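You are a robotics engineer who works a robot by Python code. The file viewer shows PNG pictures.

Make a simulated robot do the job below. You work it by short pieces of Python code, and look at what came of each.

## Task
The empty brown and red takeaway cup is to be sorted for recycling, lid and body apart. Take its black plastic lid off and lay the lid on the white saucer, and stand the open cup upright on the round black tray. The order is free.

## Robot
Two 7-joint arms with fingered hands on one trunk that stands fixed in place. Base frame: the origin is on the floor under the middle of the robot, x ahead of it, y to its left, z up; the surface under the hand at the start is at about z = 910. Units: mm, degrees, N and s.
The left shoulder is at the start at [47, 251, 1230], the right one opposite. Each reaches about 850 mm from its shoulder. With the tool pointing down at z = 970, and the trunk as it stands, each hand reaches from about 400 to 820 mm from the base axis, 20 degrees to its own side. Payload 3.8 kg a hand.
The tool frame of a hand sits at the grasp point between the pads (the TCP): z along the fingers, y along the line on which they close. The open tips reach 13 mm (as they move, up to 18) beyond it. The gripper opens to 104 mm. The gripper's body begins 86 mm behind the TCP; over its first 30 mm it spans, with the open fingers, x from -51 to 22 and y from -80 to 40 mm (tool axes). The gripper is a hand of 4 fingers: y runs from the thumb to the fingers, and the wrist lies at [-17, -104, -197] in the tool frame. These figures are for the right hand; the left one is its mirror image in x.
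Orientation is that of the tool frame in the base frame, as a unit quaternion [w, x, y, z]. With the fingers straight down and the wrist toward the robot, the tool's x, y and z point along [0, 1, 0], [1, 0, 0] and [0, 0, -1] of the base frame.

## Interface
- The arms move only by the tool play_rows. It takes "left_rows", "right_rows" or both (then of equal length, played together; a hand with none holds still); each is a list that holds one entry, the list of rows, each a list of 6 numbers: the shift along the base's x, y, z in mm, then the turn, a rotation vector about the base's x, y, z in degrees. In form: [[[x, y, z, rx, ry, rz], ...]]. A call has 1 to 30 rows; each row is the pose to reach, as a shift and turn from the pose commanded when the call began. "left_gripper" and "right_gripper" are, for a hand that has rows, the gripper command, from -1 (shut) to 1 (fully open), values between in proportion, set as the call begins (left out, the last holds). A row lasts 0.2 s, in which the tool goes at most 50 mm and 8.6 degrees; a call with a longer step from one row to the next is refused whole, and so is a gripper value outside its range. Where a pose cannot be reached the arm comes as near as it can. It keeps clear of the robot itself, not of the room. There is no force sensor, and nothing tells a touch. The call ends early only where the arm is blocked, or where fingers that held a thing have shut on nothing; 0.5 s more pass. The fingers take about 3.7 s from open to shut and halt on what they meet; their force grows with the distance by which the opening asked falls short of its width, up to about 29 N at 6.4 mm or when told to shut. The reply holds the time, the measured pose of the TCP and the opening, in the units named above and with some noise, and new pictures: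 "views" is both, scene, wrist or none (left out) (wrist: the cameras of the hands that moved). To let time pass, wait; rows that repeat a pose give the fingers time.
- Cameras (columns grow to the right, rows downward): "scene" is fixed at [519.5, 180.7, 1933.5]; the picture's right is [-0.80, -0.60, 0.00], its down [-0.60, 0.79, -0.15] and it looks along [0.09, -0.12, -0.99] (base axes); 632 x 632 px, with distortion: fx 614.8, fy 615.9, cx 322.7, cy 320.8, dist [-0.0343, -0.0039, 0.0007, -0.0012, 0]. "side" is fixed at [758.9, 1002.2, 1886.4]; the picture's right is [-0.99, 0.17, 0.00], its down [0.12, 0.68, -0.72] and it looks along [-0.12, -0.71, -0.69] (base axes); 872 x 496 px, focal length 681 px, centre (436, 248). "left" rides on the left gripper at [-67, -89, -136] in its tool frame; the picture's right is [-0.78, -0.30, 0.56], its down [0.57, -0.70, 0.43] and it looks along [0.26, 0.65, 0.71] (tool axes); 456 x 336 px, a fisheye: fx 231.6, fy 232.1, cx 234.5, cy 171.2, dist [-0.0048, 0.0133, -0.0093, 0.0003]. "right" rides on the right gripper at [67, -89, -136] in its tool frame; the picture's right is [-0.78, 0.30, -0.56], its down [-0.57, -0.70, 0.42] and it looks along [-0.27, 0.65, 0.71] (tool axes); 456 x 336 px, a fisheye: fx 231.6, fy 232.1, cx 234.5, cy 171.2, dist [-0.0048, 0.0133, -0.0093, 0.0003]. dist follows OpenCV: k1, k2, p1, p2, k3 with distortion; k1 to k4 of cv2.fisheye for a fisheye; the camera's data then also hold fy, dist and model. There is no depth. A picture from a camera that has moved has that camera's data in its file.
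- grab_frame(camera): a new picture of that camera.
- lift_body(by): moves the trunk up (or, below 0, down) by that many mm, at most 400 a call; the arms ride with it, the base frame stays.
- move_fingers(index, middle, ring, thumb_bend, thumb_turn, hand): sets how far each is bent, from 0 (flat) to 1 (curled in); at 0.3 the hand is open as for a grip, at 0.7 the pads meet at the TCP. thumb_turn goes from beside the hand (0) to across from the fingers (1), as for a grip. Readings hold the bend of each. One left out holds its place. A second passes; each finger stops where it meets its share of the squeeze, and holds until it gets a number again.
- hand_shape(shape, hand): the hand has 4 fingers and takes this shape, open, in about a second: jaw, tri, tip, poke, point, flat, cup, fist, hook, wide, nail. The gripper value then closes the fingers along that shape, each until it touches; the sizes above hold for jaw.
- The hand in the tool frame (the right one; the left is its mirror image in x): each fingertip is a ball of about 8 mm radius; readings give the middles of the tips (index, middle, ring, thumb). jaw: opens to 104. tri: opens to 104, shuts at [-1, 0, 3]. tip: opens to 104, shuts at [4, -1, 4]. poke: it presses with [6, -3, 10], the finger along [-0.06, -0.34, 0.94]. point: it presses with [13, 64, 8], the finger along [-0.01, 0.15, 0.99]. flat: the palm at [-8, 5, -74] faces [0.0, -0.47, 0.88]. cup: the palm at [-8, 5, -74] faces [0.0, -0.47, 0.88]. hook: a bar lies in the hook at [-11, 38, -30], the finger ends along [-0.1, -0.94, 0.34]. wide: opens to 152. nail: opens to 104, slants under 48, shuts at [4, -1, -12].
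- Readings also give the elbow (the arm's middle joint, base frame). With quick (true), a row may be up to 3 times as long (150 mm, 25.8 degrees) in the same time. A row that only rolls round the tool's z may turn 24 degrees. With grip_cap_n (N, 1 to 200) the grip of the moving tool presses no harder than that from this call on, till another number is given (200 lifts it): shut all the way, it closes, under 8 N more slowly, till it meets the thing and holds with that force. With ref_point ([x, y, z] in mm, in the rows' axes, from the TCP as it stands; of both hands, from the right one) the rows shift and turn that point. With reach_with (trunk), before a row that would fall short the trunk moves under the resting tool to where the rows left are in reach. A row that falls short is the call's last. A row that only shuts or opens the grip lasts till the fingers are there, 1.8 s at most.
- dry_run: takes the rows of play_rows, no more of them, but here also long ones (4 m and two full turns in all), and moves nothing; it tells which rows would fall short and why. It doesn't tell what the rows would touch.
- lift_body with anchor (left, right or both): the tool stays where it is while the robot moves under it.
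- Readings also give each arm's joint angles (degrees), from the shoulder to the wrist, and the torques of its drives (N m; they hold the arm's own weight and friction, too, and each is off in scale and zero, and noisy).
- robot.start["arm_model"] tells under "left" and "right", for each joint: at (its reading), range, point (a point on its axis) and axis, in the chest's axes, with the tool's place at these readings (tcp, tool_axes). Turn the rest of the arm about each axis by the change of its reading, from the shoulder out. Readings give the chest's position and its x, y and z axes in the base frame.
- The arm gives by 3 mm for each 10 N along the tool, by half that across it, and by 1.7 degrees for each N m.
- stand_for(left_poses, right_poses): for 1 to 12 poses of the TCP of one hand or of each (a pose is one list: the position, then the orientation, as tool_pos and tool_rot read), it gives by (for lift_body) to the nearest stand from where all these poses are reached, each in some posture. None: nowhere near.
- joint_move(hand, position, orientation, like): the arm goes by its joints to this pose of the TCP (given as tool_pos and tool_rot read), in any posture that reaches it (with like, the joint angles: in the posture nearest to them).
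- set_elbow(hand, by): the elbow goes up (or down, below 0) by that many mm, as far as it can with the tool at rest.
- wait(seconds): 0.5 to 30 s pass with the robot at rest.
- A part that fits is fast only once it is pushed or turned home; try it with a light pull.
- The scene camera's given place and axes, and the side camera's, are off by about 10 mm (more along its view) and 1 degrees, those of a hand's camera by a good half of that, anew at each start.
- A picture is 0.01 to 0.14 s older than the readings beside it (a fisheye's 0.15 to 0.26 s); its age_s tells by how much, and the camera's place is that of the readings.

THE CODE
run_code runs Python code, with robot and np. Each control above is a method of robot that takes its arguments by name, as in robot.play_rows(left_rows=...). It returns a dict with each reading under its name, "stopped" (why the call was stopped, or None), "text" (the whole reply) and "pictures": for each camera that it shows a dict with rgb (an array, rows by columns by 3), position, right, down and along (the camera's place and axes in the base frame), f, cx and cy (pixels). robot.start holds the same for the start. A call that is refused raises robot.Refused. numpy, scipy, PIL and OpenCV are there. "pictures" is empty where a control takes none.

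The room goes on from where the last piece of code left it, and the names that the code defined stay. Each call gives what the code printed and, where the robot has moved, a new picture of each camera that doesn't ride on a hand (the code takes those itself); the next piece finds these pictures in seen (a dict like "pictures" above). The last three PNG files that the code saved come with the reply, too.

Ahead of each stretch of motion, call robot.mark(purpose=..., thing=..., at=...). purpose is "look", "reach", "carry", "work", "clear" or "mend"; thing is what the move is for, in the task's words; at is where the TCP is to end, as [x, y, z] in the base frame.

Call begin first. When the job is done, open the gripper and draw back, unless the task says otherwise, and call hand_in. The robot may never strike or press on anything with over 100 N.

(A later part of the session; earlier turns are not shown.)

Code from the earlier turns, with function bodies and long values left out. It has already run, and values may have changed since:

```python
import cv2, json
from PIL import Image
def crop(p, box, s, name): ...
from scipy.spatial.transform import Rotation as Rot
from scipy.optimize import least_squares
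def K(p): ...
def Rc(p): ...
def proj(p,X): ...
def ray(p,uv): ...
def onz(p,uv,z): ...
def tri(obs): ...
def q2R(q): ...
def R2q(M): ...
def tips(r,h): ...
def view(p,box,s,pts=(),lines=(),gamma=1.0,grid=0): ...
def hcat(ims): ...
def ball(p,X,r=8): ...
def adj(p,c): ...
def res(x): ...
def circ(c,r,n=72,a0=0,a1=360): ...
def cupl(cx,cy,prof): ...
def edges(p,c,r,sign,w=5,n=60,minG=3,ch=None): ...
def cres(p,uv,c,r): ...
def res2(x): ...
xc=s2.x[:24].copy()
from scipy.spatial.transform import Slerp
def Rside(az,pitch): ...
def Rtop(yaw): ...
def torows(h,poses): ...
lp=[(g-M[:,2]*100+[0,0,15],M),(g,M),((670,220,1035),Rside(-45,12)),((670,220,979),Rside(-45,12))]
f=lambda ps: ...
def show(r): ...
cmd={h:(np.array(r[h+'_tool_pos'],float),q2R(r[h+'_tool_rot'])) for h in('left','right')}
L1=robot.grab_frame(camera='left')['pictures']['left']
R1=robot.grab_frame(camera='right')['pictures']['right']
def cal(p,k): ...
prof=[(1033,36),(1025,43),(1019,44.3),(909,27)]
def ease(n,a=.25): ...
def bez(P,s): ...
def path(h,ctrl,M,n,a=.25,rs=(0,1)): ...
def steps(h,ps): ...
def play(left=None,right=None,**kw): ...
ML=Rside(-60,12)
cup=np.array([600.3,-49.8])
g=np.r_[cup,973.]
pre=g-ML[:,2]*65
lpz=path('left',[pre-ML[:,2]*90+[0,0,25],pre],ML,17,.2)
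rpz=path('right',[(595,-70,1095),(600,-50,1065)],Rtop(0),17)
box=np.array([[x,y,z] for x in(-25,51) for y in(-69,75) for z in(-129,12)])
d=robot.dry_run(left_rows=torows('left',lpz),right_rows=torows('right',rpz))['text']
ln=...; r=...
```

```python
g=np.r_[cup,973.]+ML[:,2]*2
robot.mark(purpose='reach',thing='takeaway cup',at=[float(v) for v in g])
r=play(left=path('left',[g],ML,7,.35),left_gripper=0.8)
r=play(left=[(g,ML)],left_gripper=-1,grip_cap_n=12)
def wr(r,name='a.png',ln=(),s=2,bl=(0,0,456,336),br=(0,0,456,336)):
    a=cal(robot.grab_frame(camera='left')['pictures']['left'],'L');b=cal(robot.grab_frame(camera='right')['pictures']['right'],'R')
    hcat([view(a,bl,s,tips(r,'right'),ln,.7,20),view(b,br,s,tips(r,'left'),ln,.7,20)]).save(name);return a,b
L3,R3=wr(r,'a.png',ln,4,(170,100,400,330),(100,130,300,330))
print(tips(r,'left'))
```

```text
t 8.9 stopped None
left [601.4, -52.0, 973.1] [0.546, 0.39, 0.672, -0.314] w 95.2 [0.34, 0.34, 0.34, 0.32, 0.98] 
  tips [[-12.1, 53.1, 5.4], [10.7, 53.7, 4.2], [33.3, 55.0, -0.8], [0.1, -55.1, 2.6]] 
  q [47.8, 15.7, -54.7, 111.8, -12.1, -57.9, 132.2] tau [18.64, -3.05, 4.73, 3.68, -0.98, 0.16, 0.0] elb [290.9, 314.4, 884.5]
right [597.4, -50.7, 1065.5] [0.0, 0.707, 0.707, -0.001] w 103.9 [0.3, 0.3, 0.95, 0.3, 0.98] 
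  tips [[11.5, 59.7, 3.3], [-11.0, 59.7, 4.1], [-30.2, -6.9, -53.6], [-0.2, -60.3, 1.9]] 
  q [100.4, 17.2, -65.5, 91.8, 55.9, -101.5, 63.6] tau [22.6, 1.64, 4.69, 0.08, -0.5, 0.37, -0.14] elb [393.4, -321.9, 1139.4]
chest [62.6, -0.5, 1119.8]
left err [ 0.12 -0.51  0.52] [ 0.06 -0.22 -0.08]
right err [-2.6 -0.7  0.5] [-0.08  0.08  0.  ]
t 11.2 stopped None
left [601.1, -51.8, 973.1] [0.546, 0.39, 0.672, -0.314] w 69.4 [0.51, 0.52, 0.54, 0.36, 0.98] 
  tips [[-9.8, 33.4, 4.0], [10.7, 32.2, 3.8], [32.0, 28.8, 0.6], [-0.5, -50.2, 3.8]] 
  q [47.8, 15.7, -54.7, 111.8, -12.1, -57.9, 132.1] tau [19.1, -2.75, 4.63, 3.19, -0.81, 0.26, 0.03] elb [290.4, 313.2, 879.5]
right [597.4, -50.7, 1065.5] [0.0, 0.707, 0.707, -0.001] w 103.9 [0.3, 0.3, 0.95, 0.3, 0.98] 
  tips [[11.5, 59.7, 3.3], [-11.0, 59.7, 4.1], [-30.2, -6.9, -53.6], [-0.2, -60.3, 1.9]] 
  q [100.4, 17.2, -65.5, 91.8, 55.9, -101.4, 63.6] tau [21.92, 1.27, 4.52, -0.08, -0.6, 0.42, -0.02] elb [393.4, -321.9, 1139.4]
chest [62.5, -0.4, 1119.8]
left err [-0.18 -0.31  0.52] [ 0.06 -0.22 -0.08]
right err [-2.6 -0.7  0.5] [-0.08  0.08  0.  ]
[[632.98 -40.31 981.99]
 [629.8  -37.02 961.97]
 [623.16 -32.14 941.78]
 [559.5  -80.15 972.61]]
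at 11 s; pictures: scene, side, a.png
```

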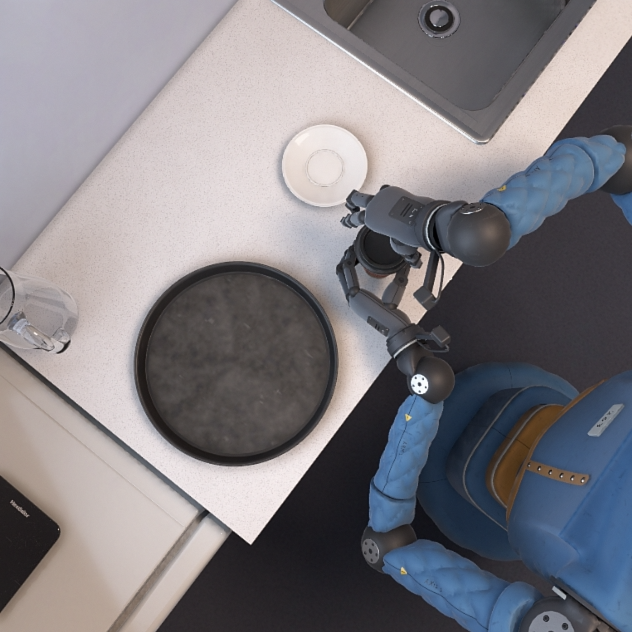

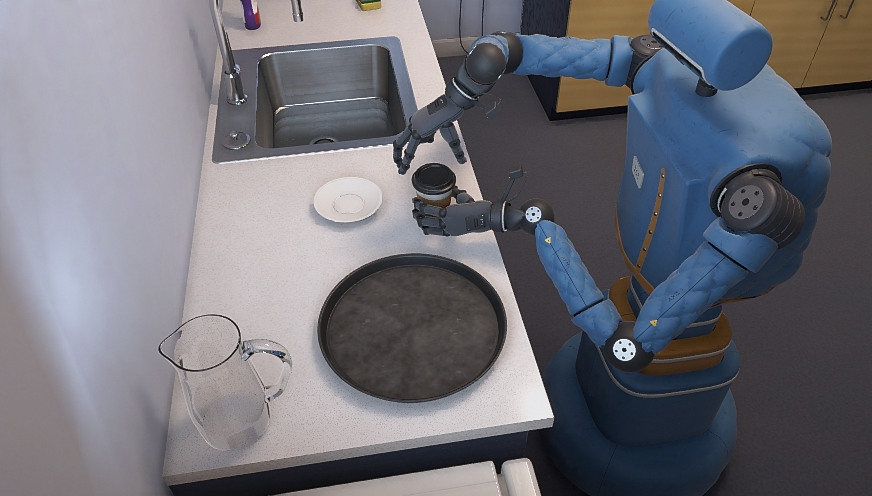

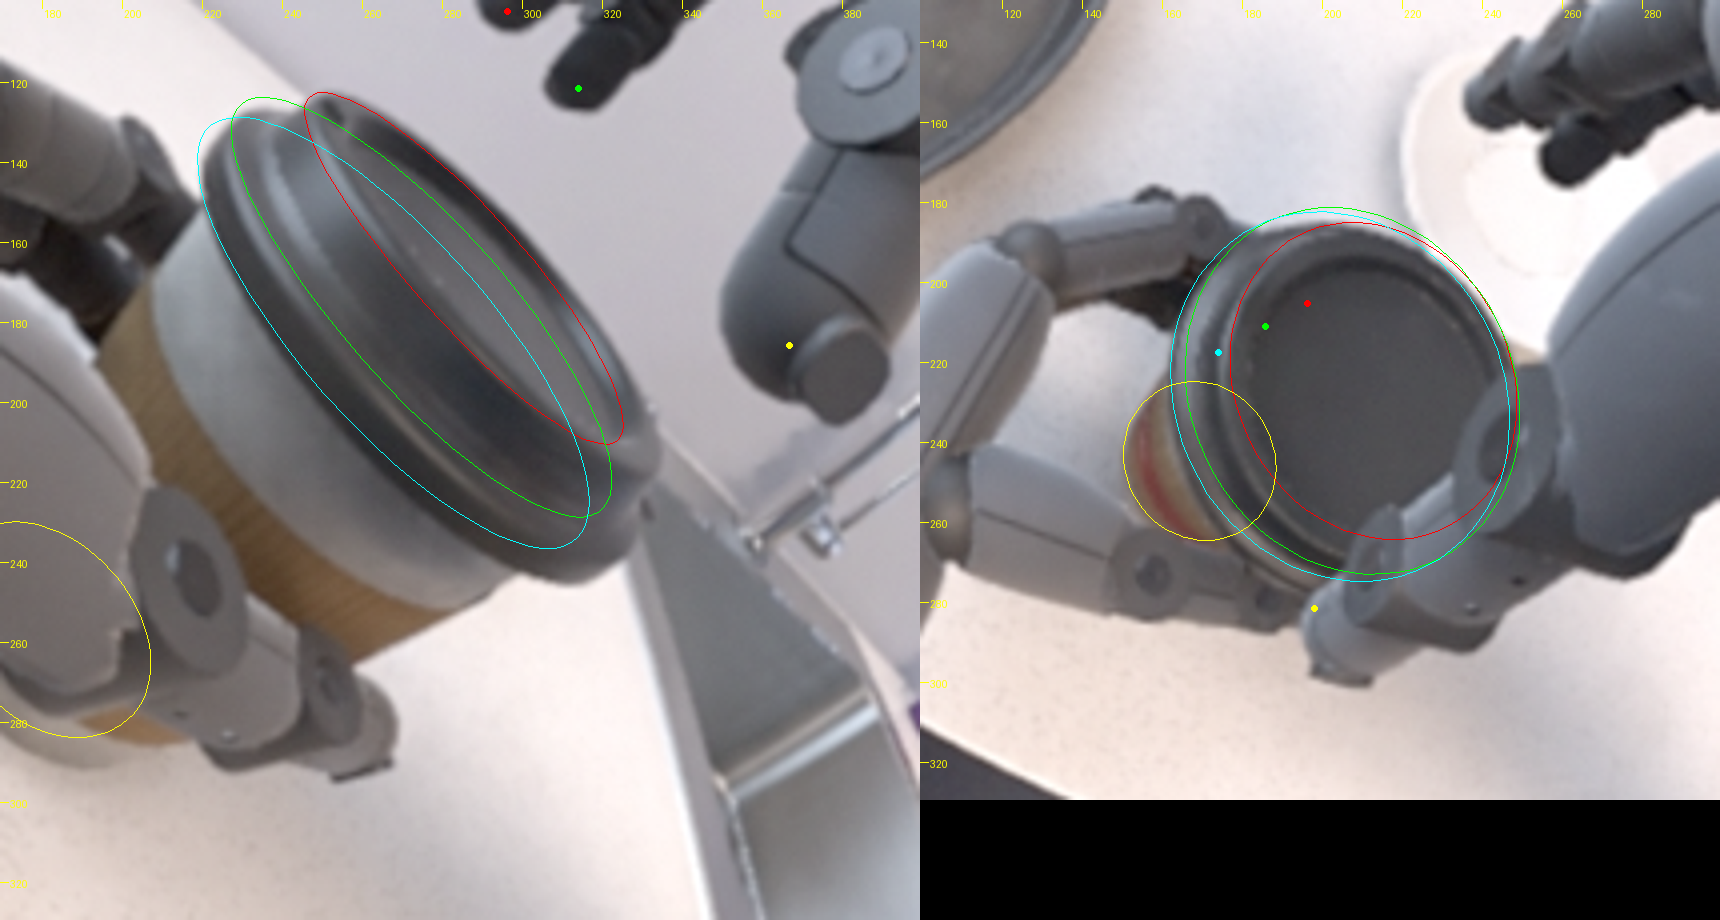

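```python
D3=cal(seen['side'],'D');S3=cal(seen['scene'],'S')
def ringsT(q,prof):
    M=Rot.from_rotvec([q[3],q[4],0],degrees=True).as_matrix()
    return [circ((0,0,z-1019),r,120)@M.T+q[:3] for z,r in prof]
prof=[(1033.5,35.5),(1023.5,44.2),(1019,44.5),(909,27),(997,38.2)]
toL=lambda x,y:(170+x/4-.5,100+y/4-.5);toR=lambda x,y:(100+(x-920)/4-.5,130+y/4-.5)
ptsL=[toL(*a) for a in[(203,160),(215,128),(250,109),(325,95),(400,135),(500,222),(600,335),(645,415),(661,460),(640,530),(615,565),(570,584),(500,565),(400,490),(300,372),(230,262)]]
ptsR=[toR(*a) for a in[(1330,224),(1400,238),(1460,277),(1503,345),(1270,232),(1200,275),(1172,350),(1172,420),(1195,490),(1240,550)]]
def sil(p,q,uv):
    H=cv2.convexHull(proj(p,np.vstack(ringsT(q,prof[:3]))).astype(np.float32))
    return [cv2.pointPolygonTest(H,(float(u),float(v)),True) for u,v in uv]
o=least_squares(lambda q:np.r_[sil(L3,q,ptsL),sil(R3,q,ptsR),q[3:]/3],[595,-53,1019,.5,.5],diff_step=None,jac=lambda q:np.array([(np.r_[sil(L3,q+e,ptsL),sil(R3,q+e,ptsR),(q+e)[3:]/3]-np.r_[sil(L3,q-e,ptsL),sil(R3,q-e,ptsR),(q-e)[3:]/3])/.2 for e in np.eye(5)*.1]).T)
print(o.x,o.fun);ql=o.x
ln=ringsT(ql,prof)
hcat([view(L3,(170,100,400,330),4,(),ln,.6),view(R3,(100,130,300,330),4,(),ln,.6)]).save('a.png')
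hcat([view(S3,(330,205,420,295),9,(),ln,.6,10),view(D3,(395,150,485,240),9,(),ln,.6,10)]).save('b.png')
view(L3,(180,90,380,290),5,(),(),.55).rotate(48,Image.BICUBIC).save('c.png')
```

```text
[ 594.01  -51.54 1021.03   -0.55   -0.32] [-0.96 -2.3  -0.45 -2.12  1.86  2.22  0.61 -0.19 -3.45 -1.8  -1.77 -1.26 -1.64 -1.08  0.32 -0.08 -0.48 -0.91 -1.33 -0.13 -1.31 -2.79 -0.13  1.3
  2.18  2.55 -0.18 -0.11]
at 11 s; pictures: a.png, b.png, c.png
```

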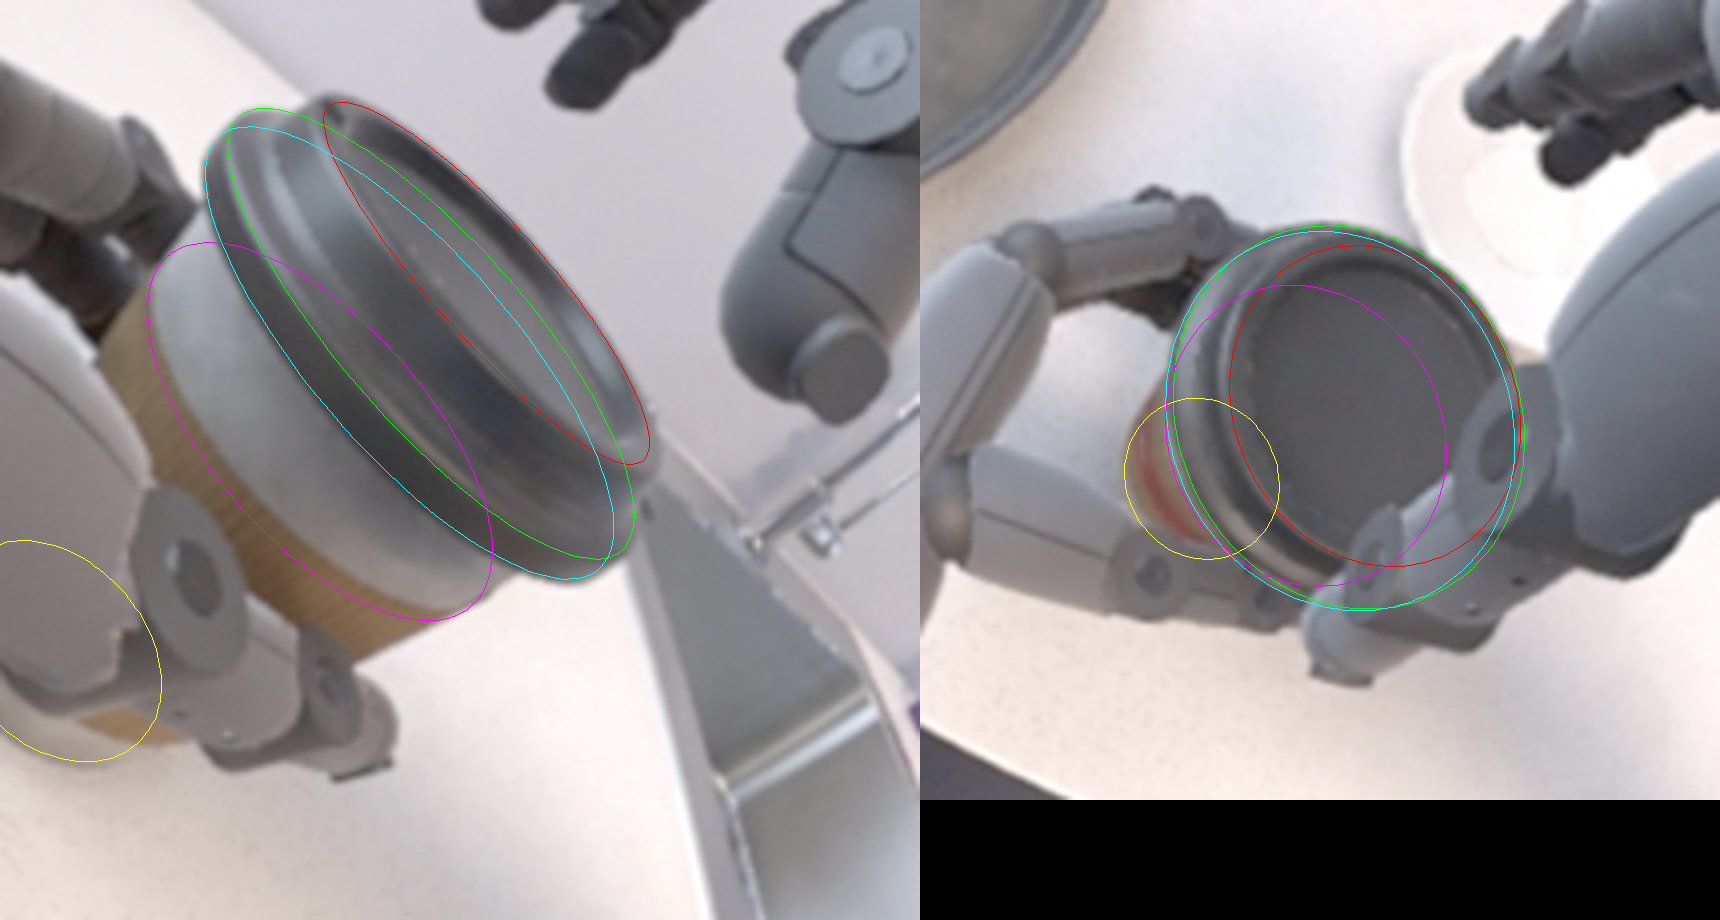

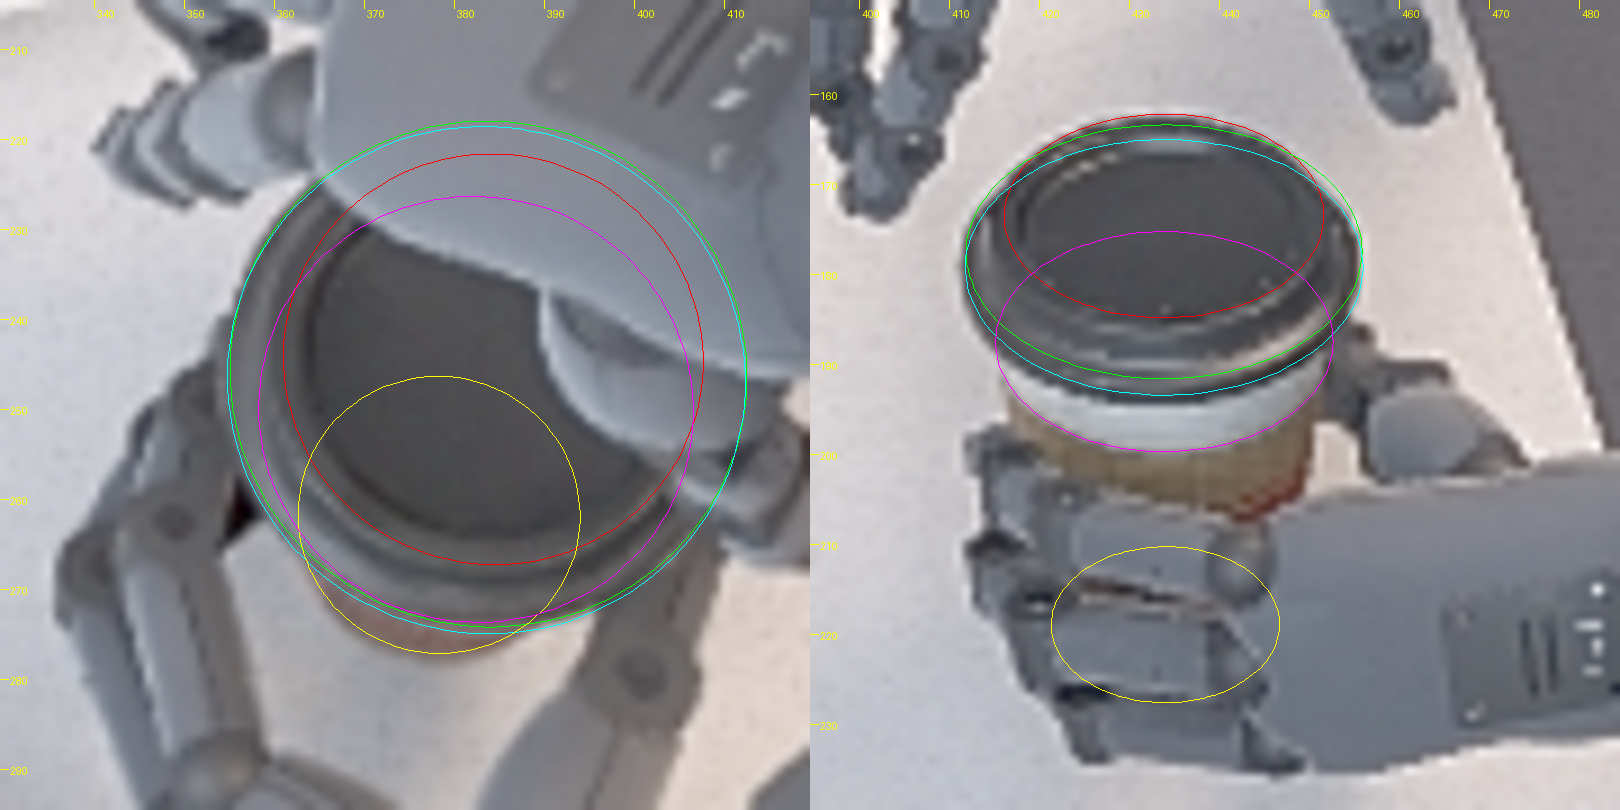

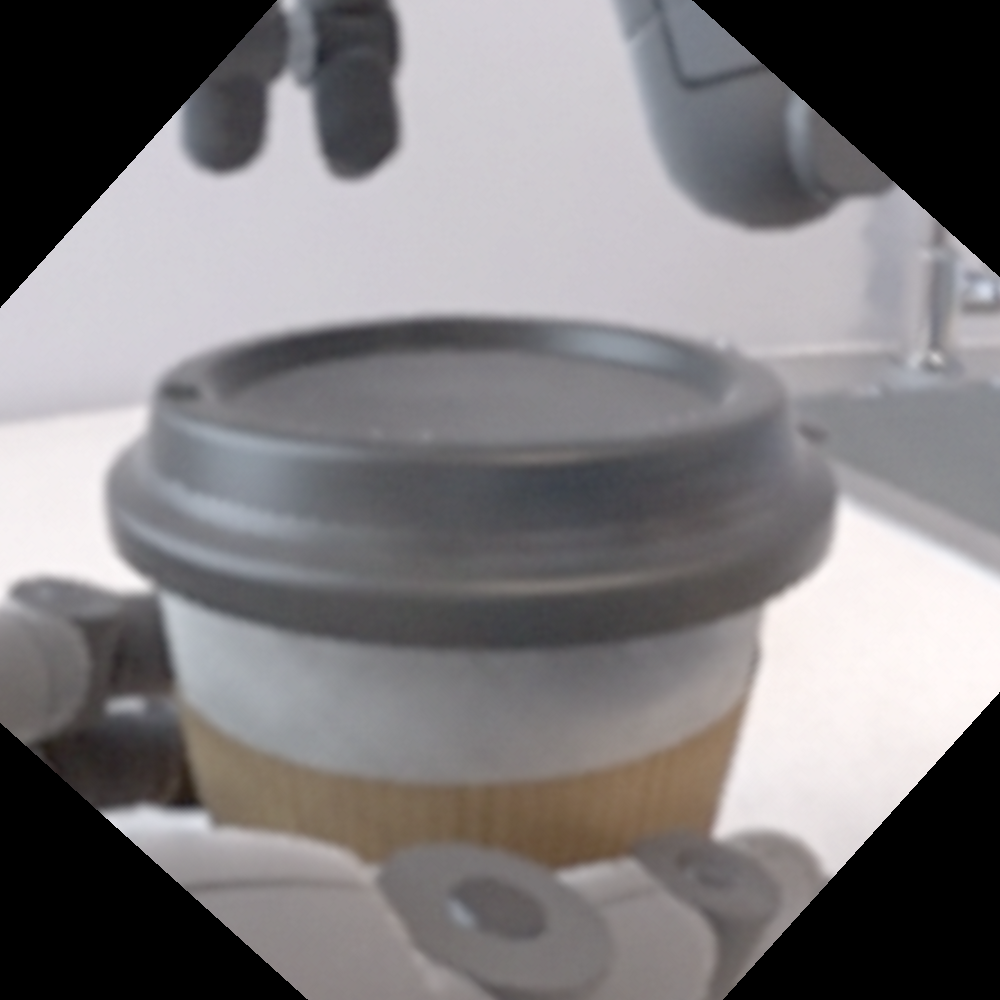

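```python
cmd['right']=(cmd['right'][0]+np.array([-2.2,-.6,.5]),cmd['right'][1])
gR=np.array([595.5,-51.8,1026.])
robot.mark(purpose='reach',thing='black plastic lid',at=[float(v) for v in gR])
r=play(right=path('right',[gR+[0,0,20],gR],Rtop(0),6,.4))
r=play(right=[(gR,Rtop(0))],right_gripper=-1,grip_cap_n=15)
print(tips(r,'right'))
L4,R4=wr(r,'a.png',ln,4,(170,100,400,330),(100,130,300,330));r4=r
view(L4,(180,90,380,290),5,(),(),.55).rotate(48,Image.BICUBIC).save('c.png')
```

```text
t 12.7 stopped None
left [600.9, -51.8, 973.2] [0.546, 0.39, 0.672, -0.314] w 67.6 [0.52, 0.53, 0.55, 0.37, 0.99] 
  tips [[-9.6, 30.9, 3.9], [11.1, 30.1, 3.3], [31.7, 27.5, -0.5], [1.4, -49.7, 3.4]] 
  q [47.8, 15.7, -54.7, 111.8, -12.1, -57.9, 132.1] tau [18.8, -2.6, 4.63, 3.04, -0.74, 0.15, 0.01] elb [292.3, 315.4, 886.7]
right [596.8, -52.6, 1025.9] [0.0, 0.707, 0.707, -0.001] w 103.9 [0.3, 0.3, 0.95, 0.3, 0.98] 
  tips [[11.5, 59.7, 3.3], [-11.0, 59.7, 4.1], [-30.2, -6.9, -53.6], [-0.2, -60.3, 1.9]] 
  q [96.0, 18.8, -67.2, 95.4, 52.9, -99.5, 65.7] tau [21.09, 1.09, 4.43, 0.73, -0.63, 0.41, -0.05] elb [391.5, -328.2, 1113.2]
chest [62.5, -0.5, 1119.8]
left err [-0.38 -0.31  0.62] [ 0.06 -0.22 -0.08]
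right err [ 1.3 -0.8 -0.1] [-0.08  0.08  0.  ]
t 14.4 stopped None
left [601.2, -51.7, 973.1] [0.546, 0.388, 0.672, -0.314] w 64.4 [0.53, 0.53, 0.56, 0.37, 0.99] 
  tips [[-11.3, 30.1, 3.6], [10.7, 29.3, 3.8], [32.2, 25.2, 0.9], [-0.1, -49.3, 3.0]] 
  q [47.8, 15.7, -54.7, 111.8, -12.2, -57.9, 132.1] tau [18.43, -3.03, 4.23, 3.33, -0.65, 0.19, 0.02] elb [287.6, 315.2, 881.0]
right [596.6, -52.4, 1026.4] [-0.002, 0.708, 0.706, -0.002] w 86.5 [0.4, 0.4, 0.99, 0.33, 0.98] 
  tips [[10.8, 46.1, 4.3], [-10.6, 47.2, 3.7], [-29.7, -7.3, -59.1], [-0.8, -57.6, 2.3]] 
  q [96.1, 18.7, -67.1, 95.2, 53.0, -99.6, 65.6] tau [21.75, 0.95, 4.31, -0.5, -0.66, 0.39, -0.09] elb [392.0, -331.5, 1113.4]
chest [62.4, -0.5, 1119.8]
left err [-0.08 -0.21  0.52] [-0.07 -0.15  0.08]
right err [ 1.1 -0.6  0.4] [ 0.    0.32 -0.16]
[[ 642.71  -41.73 1021.84]
 [ 643.75  -63.13 1022.43]
 [ 589.55  -82.08 1085.54]
 [ 538.99  -53.04 1024.43]]
at 14 s; pictures: scene, side, a.png, c.png
```

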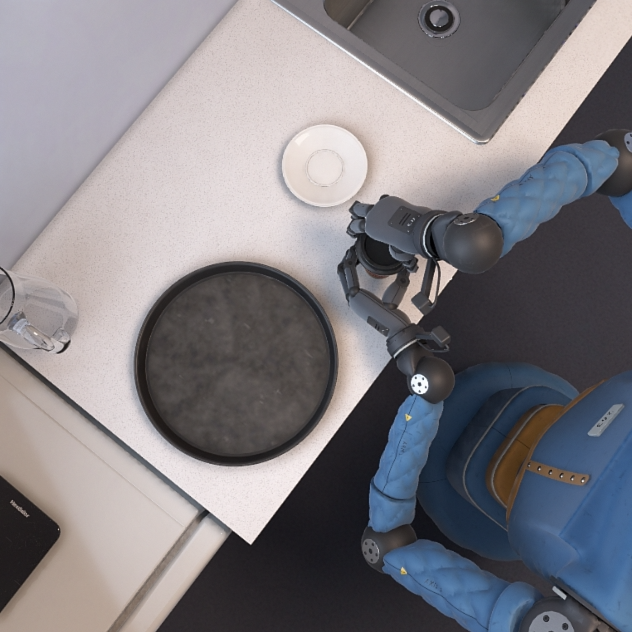

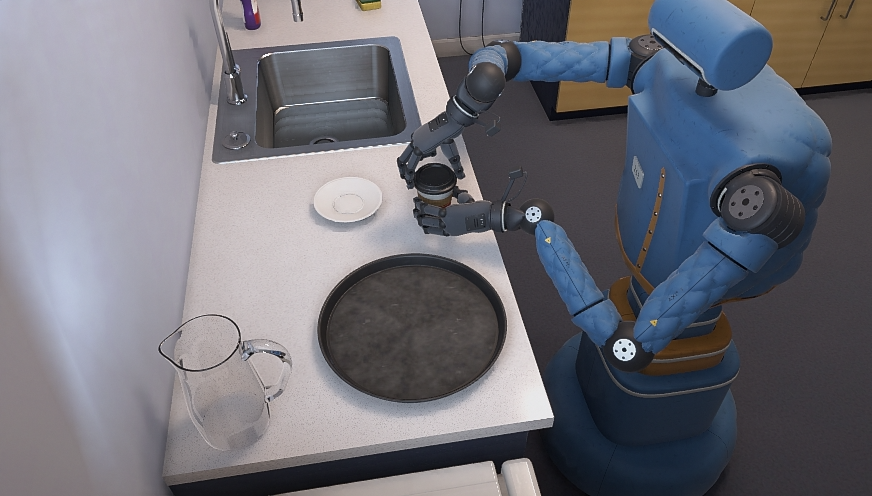

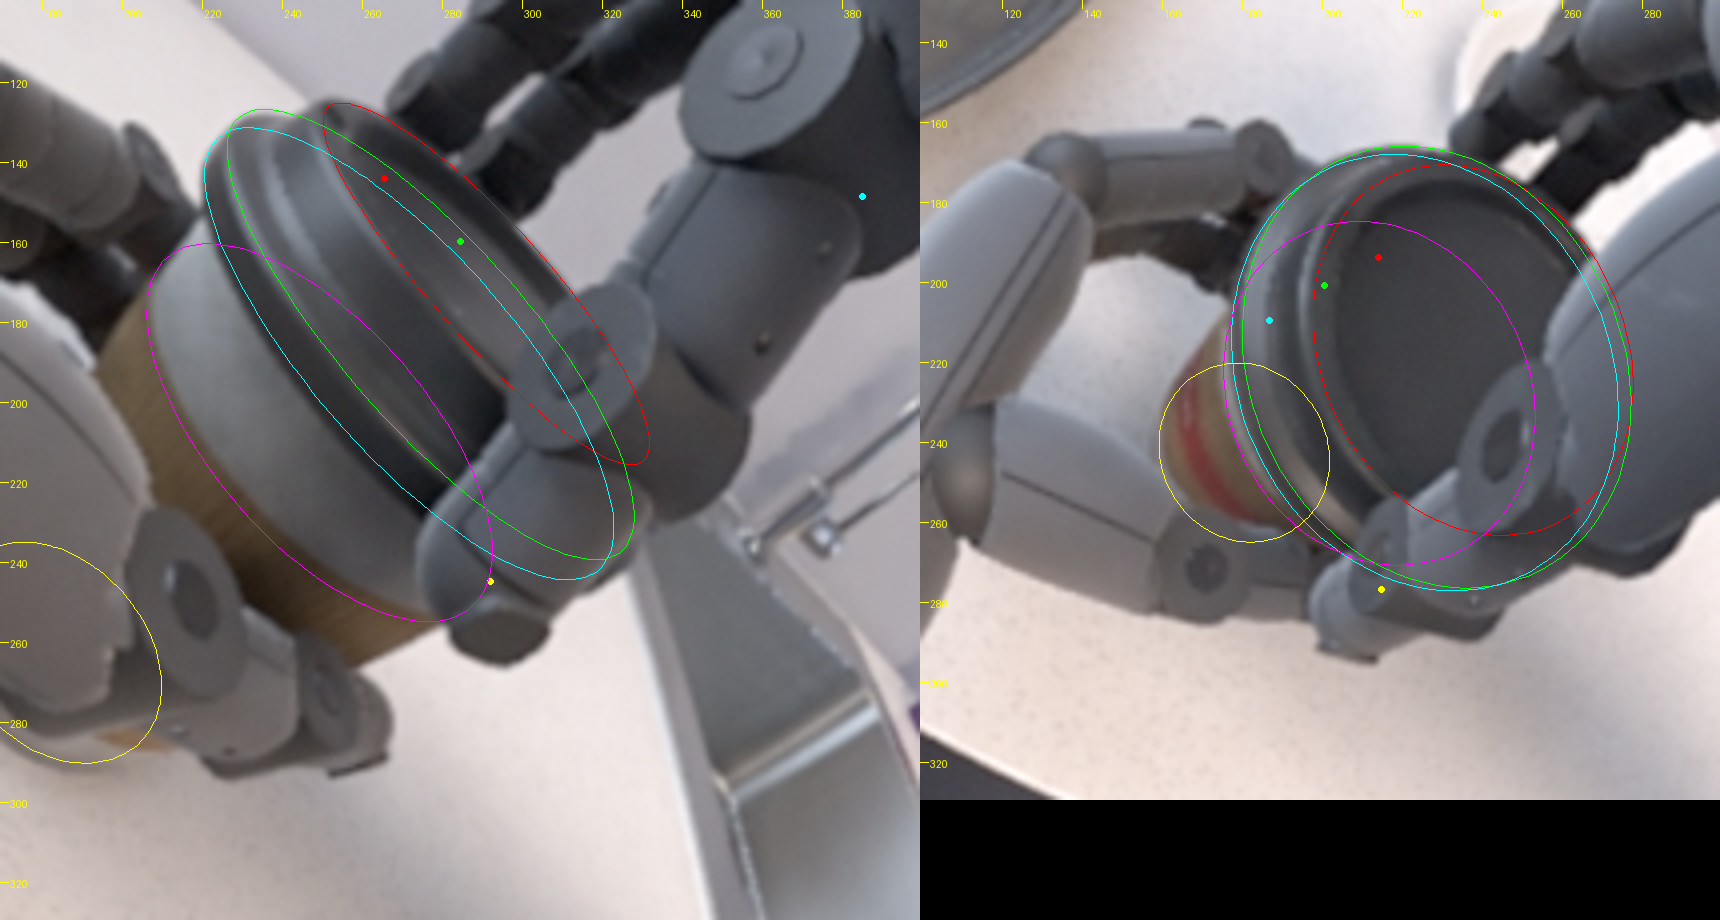

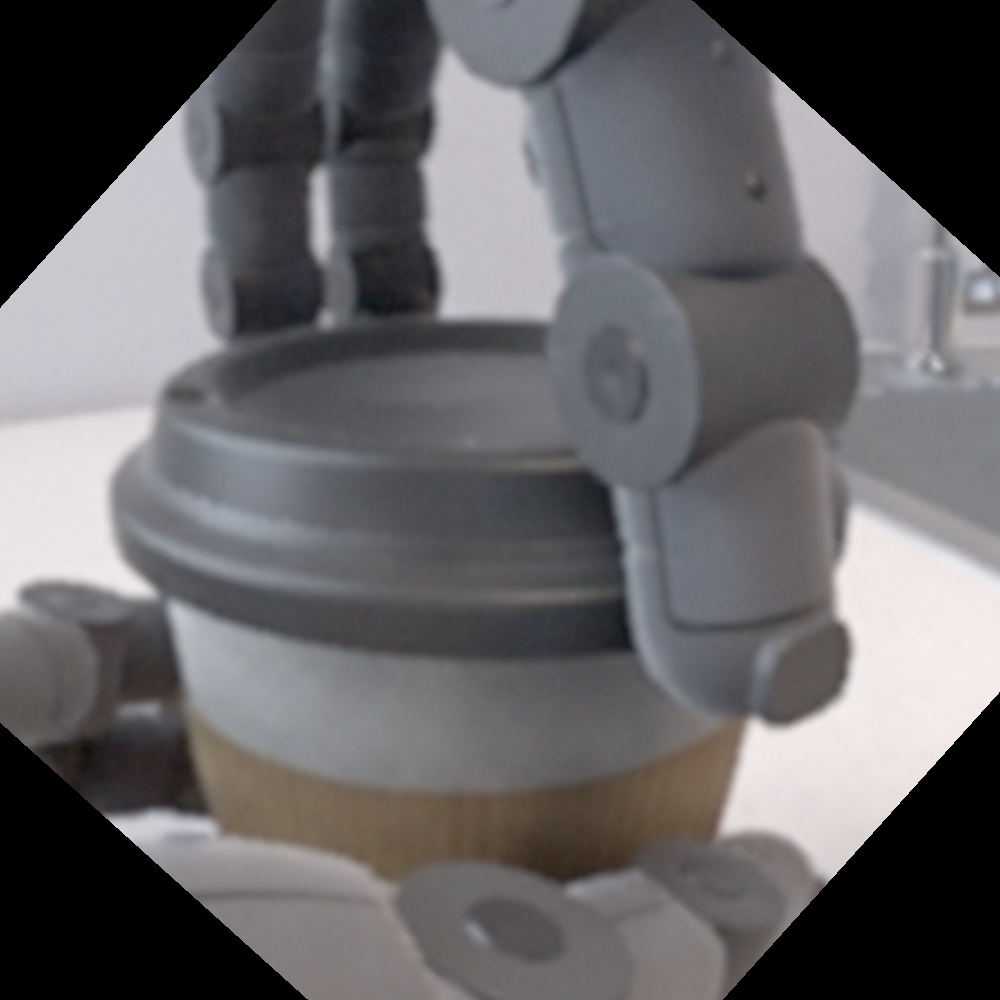

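```python
Mp=Rot.from_rotvec([-4,0,0],degrees=True).as_matrix()@Rtop(0)
up=gR+[0,0,17]
robot.mark(purpose='work',thing='black plastic lid',at=[float(v) for v in up])
r=play(right=path('right',[up],Mp,8,.25,rs=(0,.5)))
print(tips(r,'right'))
L5,R5=wr(r,'a.png',ln,4,(170,100,400,330),(100,130,300,330));r5=r
view(L5,(180,70,400,290),4,(),(),.55).rotate(48,Image.BICUBIC).save('c.png')
```

```text
t 16.2 stopped None
left [601.5, -52.3, 972.9] [0.546, 0.389, 0.673, -0.314] w 62.5 [0.53, 0.53, 0.56, 0.39, 0.99] 
  tips [[-11.3, 30.1, 3.6], [10.7, 29.3, 3.8], [32.1, 26.4, 0.6], [0.3, -48.1, 2.7]] 
  q [47.8, 15.6, -54.7, 111.6, -12.1, -57.8, 132.1] tau [18.21, -2.39, 4.5, 3.09, -0.63, 0.16, 0.03] elb [290.1, 314.8, 879.5]
right [596.6, -51.3, 1043.0] [0.022, 0.708, 0.706, -0.025] w 81.9 [0.42, 0.42, 1.0, 0.35, 0.99] 
  tips [[11.2, 44.5, 4.7], [-10.9, 43.8, 4.4], [-30.3, -4.6, -63.5], [-0.6, -52.2, 3.1]] 
  q [99.0, 16.4, -67.9, 92.6, 53.4, -102.7, 63.6] tau [21.51, 1.46, 4.74, 0.57, -0.6, 0.32, -0.09] elb [392.0, -316.9, 1130.9]
chest [62.5, -0.4, 1119.8]
left err [ 0.22 -0.81  0.32] [ 0.03 -0.12  0.04]
right err [1.1 0.5 0. ] [ 0.19  0.24 -0.17]
[[ 641.11  -40.57 1037.38]
 [ 640.35  -62.6  1039.15]
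 [ 592.19  -77.3  1108.39]
 [ 544.39  -51.95 1040.16]]
at 16 s; pictures: scene, side, a.png, c.png
```

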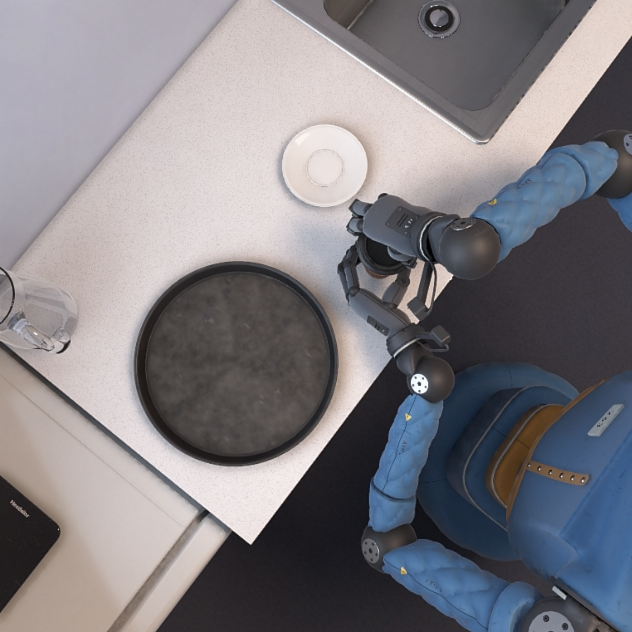

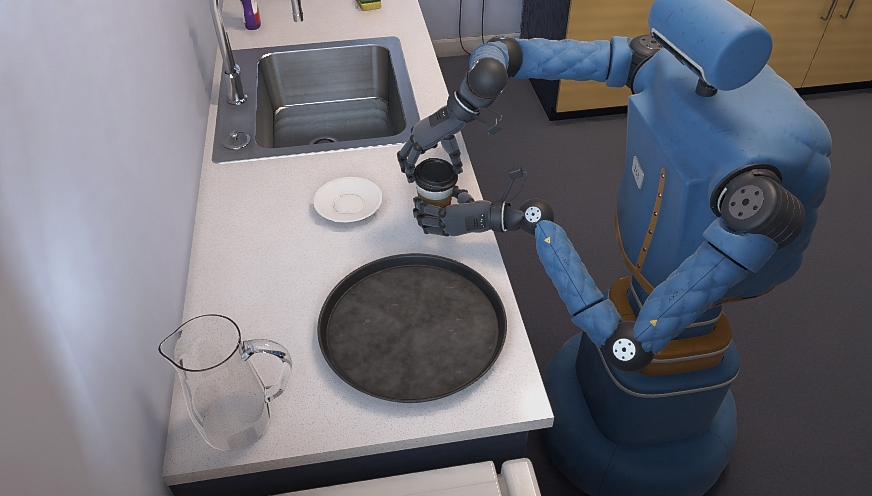

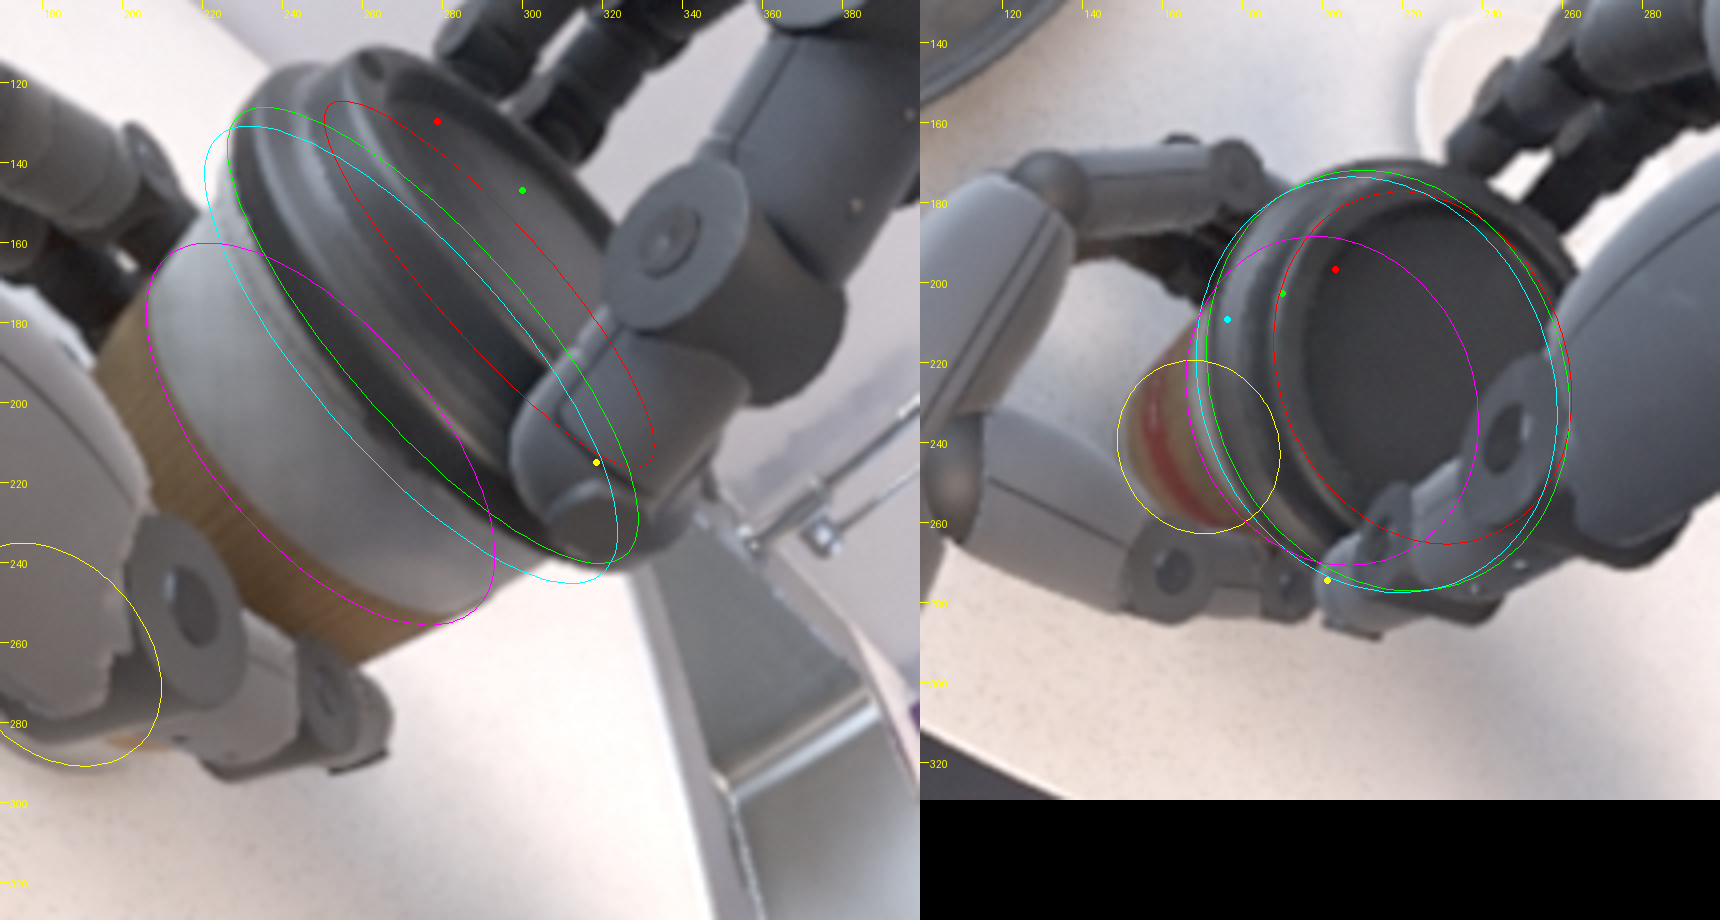

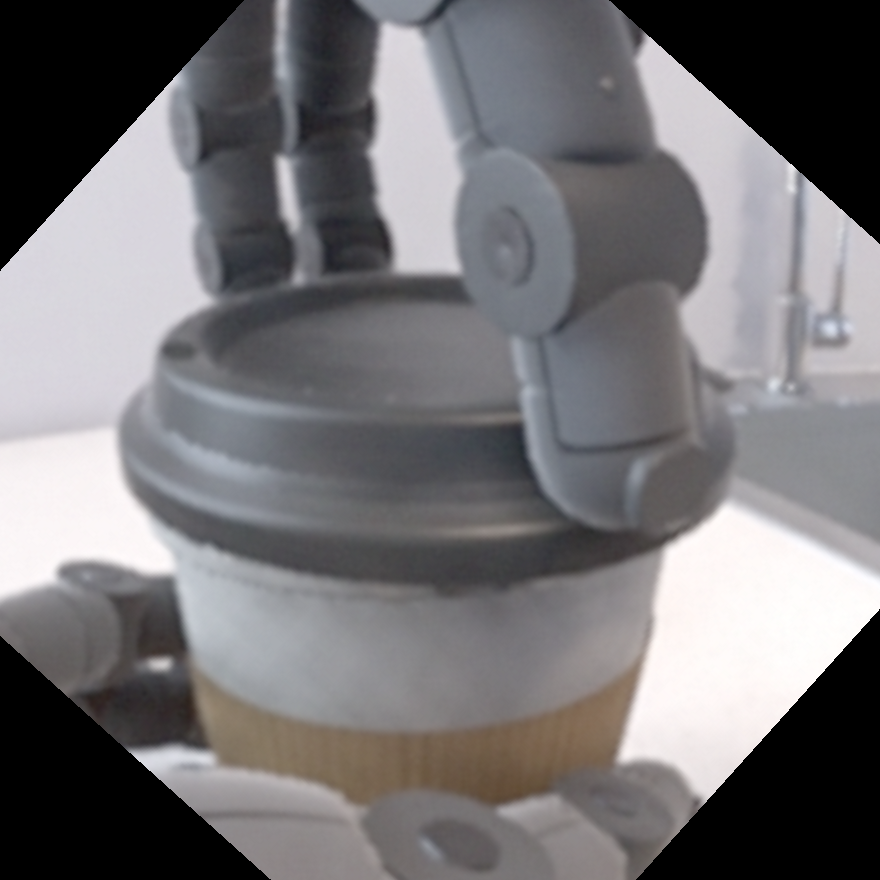

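```python
lidprof=[(1033.3,35.7),(1032,36.7),(1024,44.7),(1019,45.0)]
def silp(p,q,uv,pr=lidprof):
    H=cv2.convexHull(proj(p,np.vstack(ringsT(q,pr))).astype(np.float32))
    return [cv2.pointPolygonTest(H,(float(u),float(v)),True) for u,v in uv]
def fitlid(obs,q0):
    F=lambda q:np.concatenate([silp(p,q,uv,*a) for p,uv,*a in obs]+[q[3:]/20])
    o=least_squares(F,q0,jac=lambda q:np.array([(F(q+e)-F(q-e))/.2 for e in np.eye(5)*.1]).T,loss='soft_l1');print(o.x,o.fun);return o.x
pL=[toL(*a) for a in[(228,140),(243,92),(285,63),(378,46),(440,65),(520,125),(600,208),(685,527),(655,560),(610,572),(540,555),(450,500),(360,410),(280,300),(238,215)]]
pR=[toR(*a) for a in[(1385,157),(1450,170),(1520,210),(1570,268),(1300,181),(1240,235),(1207,310),(1200,390),(1220,470),(1270,545)]]
q5=fitlid([(L5,pL),(R5,pR)],np.array([593,-52,1028,-3,-3.]))
l5=ringsT(q5,lidprof)
M5=Rot.from_rotvec([q5[3],q5[4],0],degrees=True).as_matrix()
t=(tips(r,'right')-q5[:3])@M5;print(t,np.hypot(t[:,0],t[:,1]))
hcat([view(L5,(170,100,400,330),4,(),l5,.6),view(R5,(100,130,300,330),4,(),l5,.6)]).save('a.png')
view(cal(seen['side'],'D'),(390,135,480,225),10,tips(r,'right'),(),.55,10).save('b.png')
```

```text
[ 590.65  -50.73 1031.22   -3.01   -6.98] [-0.18 -1.12  0.5  -2.13 -1.42 -0.34  0.16  0.41 -0.89  0.34  0.32 -0.29  0.   -0.25 -0.8   0.57  1.36  1.08  0.61  0.03  0.38  0.99  0.93  0.89
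  0.68 -0.15 -0.35]
[[ 50.86   9.98   0.52]
 [ 50.26 -12.11   1.21]
 [ 10.81 -30.58  74.92]
 [-44.84  -1.84  14.42]] [51.83 51.69 32.43 44.88]
at 16 s; pictures: a.png, b.png
```

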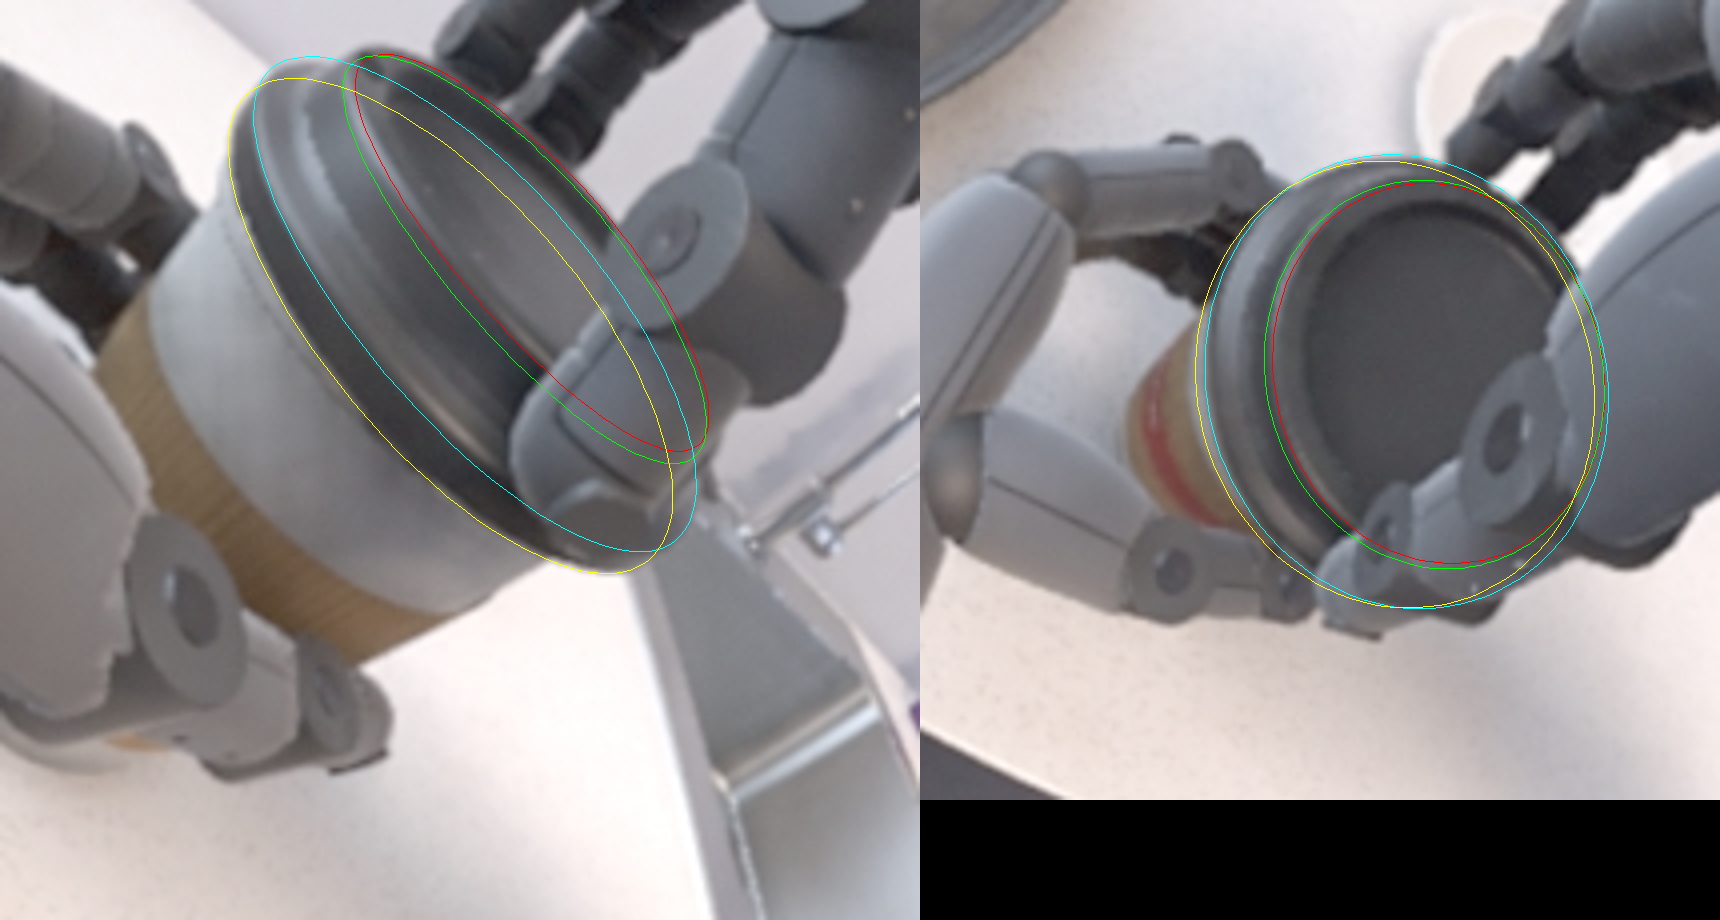

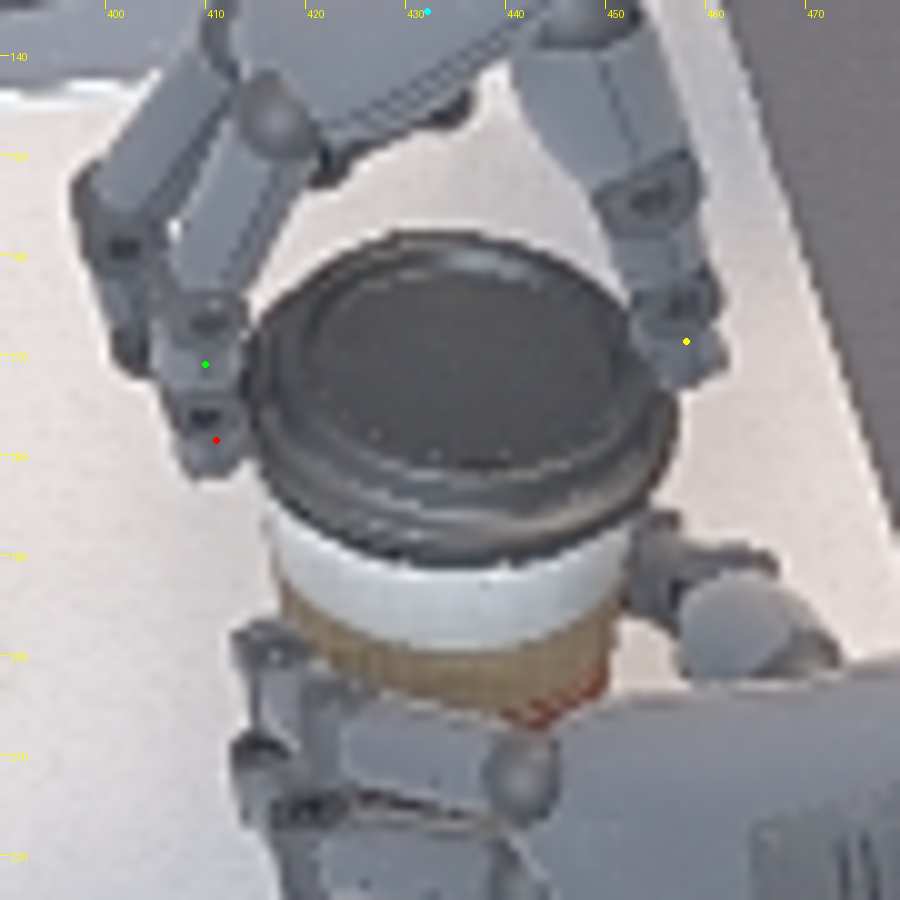

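```python
up2=gR+[0,0,40]
M2=Rot.from_rotvec([-1,0,0],degrees=True).as_matrix()@Rtop(0)
robot.mark(purpose='work',thing='black plastic lid',at=[float(v) for v in up2])
r=play(right=path('right',[up2],M2,6,.35))
def ride(q,ra,rb,h='right'):
    Ra,Rb=q2R(ra[h+'_tool_rot']),q2R(rb[h+'_tool_rot']);T=Rb@Ra.T
    p=np.array(rb[h+'_tool_pos'])+T@(q[:3]-np.array(ra[h+'_tool_pos']))
    n=T@Rot.from_rotvec([q[3],q[4],0],degrees=True).as_matrix()[:,2]
    ax=np.cross([0,0,1],n);ax=ax/np.linalg.norm(ax)*np.degrees(np.arccos(n[2]));return np.r_[p,ax[:2]]
q6=ride(q5,r5,r);print(q6)
L6,R6=wr(r,'a.png',ringsT(q6,lidprof),4,(170,70,400,300),(100,130,300,330));r6=r
view(L6,(180,70,400,290),4,(),(),.55).rotate(48,Image.BICUBIC).save('c.png')
```

```text
t 17.7 stopped None
left [601.5, -52.3, 972.9] [0.546, 0.389, 0.673, -0.314] w 62.5 [0.53, 0.53, 0.56, 0.39, 0.99] 
  tips [[-11.3, 30.1, 3.6], [10.7, 29.3, 3.8], [32.1, 26.4, 0.6], [0.0, -49.2, 3.1]] 
  q [47.8, 15.6, -54.7, 111.6, -12.1, -57.8, 132.2] tau [18.76, -2.8, 4.54, 3.06, -0.64, 0.12, 0.03] elb [290.1, 314.8, 879.5]
right [596.7, -51.8, 1065.7] [0.003, 0.709, 0.706, -0.007] w 81.7 [0.42, 0.42, 1.0, 0.35, 0.99] 
  tips [[11.2, 44.5, 4.7], [-10.9, 43.8, 4.4], [-29.9, -3.4, -65.1], [-2.4, -52.1, 3.4]] 
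  q [100.7, 17.0, -66.0, 91.6, 56.0, -102.0, 63.6] tau [21.51, 1.2, 4.5, -0.61, -0.48, 0.45, -0.1] elb [394.5, -316.0, 1140.1]
chest [61.9, -0.3, 1120.4]
left err [ 0.22 -0.81  0.32] [ 0.03 -0.12  0.04]
right err [ 1.2  0.  -0.3] [ 0.19  0.32 -0.25]
[ 590.74  -50.6  1053.97   -0.04   -6.9 ]
at 18 s; pictures: scene, side, a.png, c.png
```

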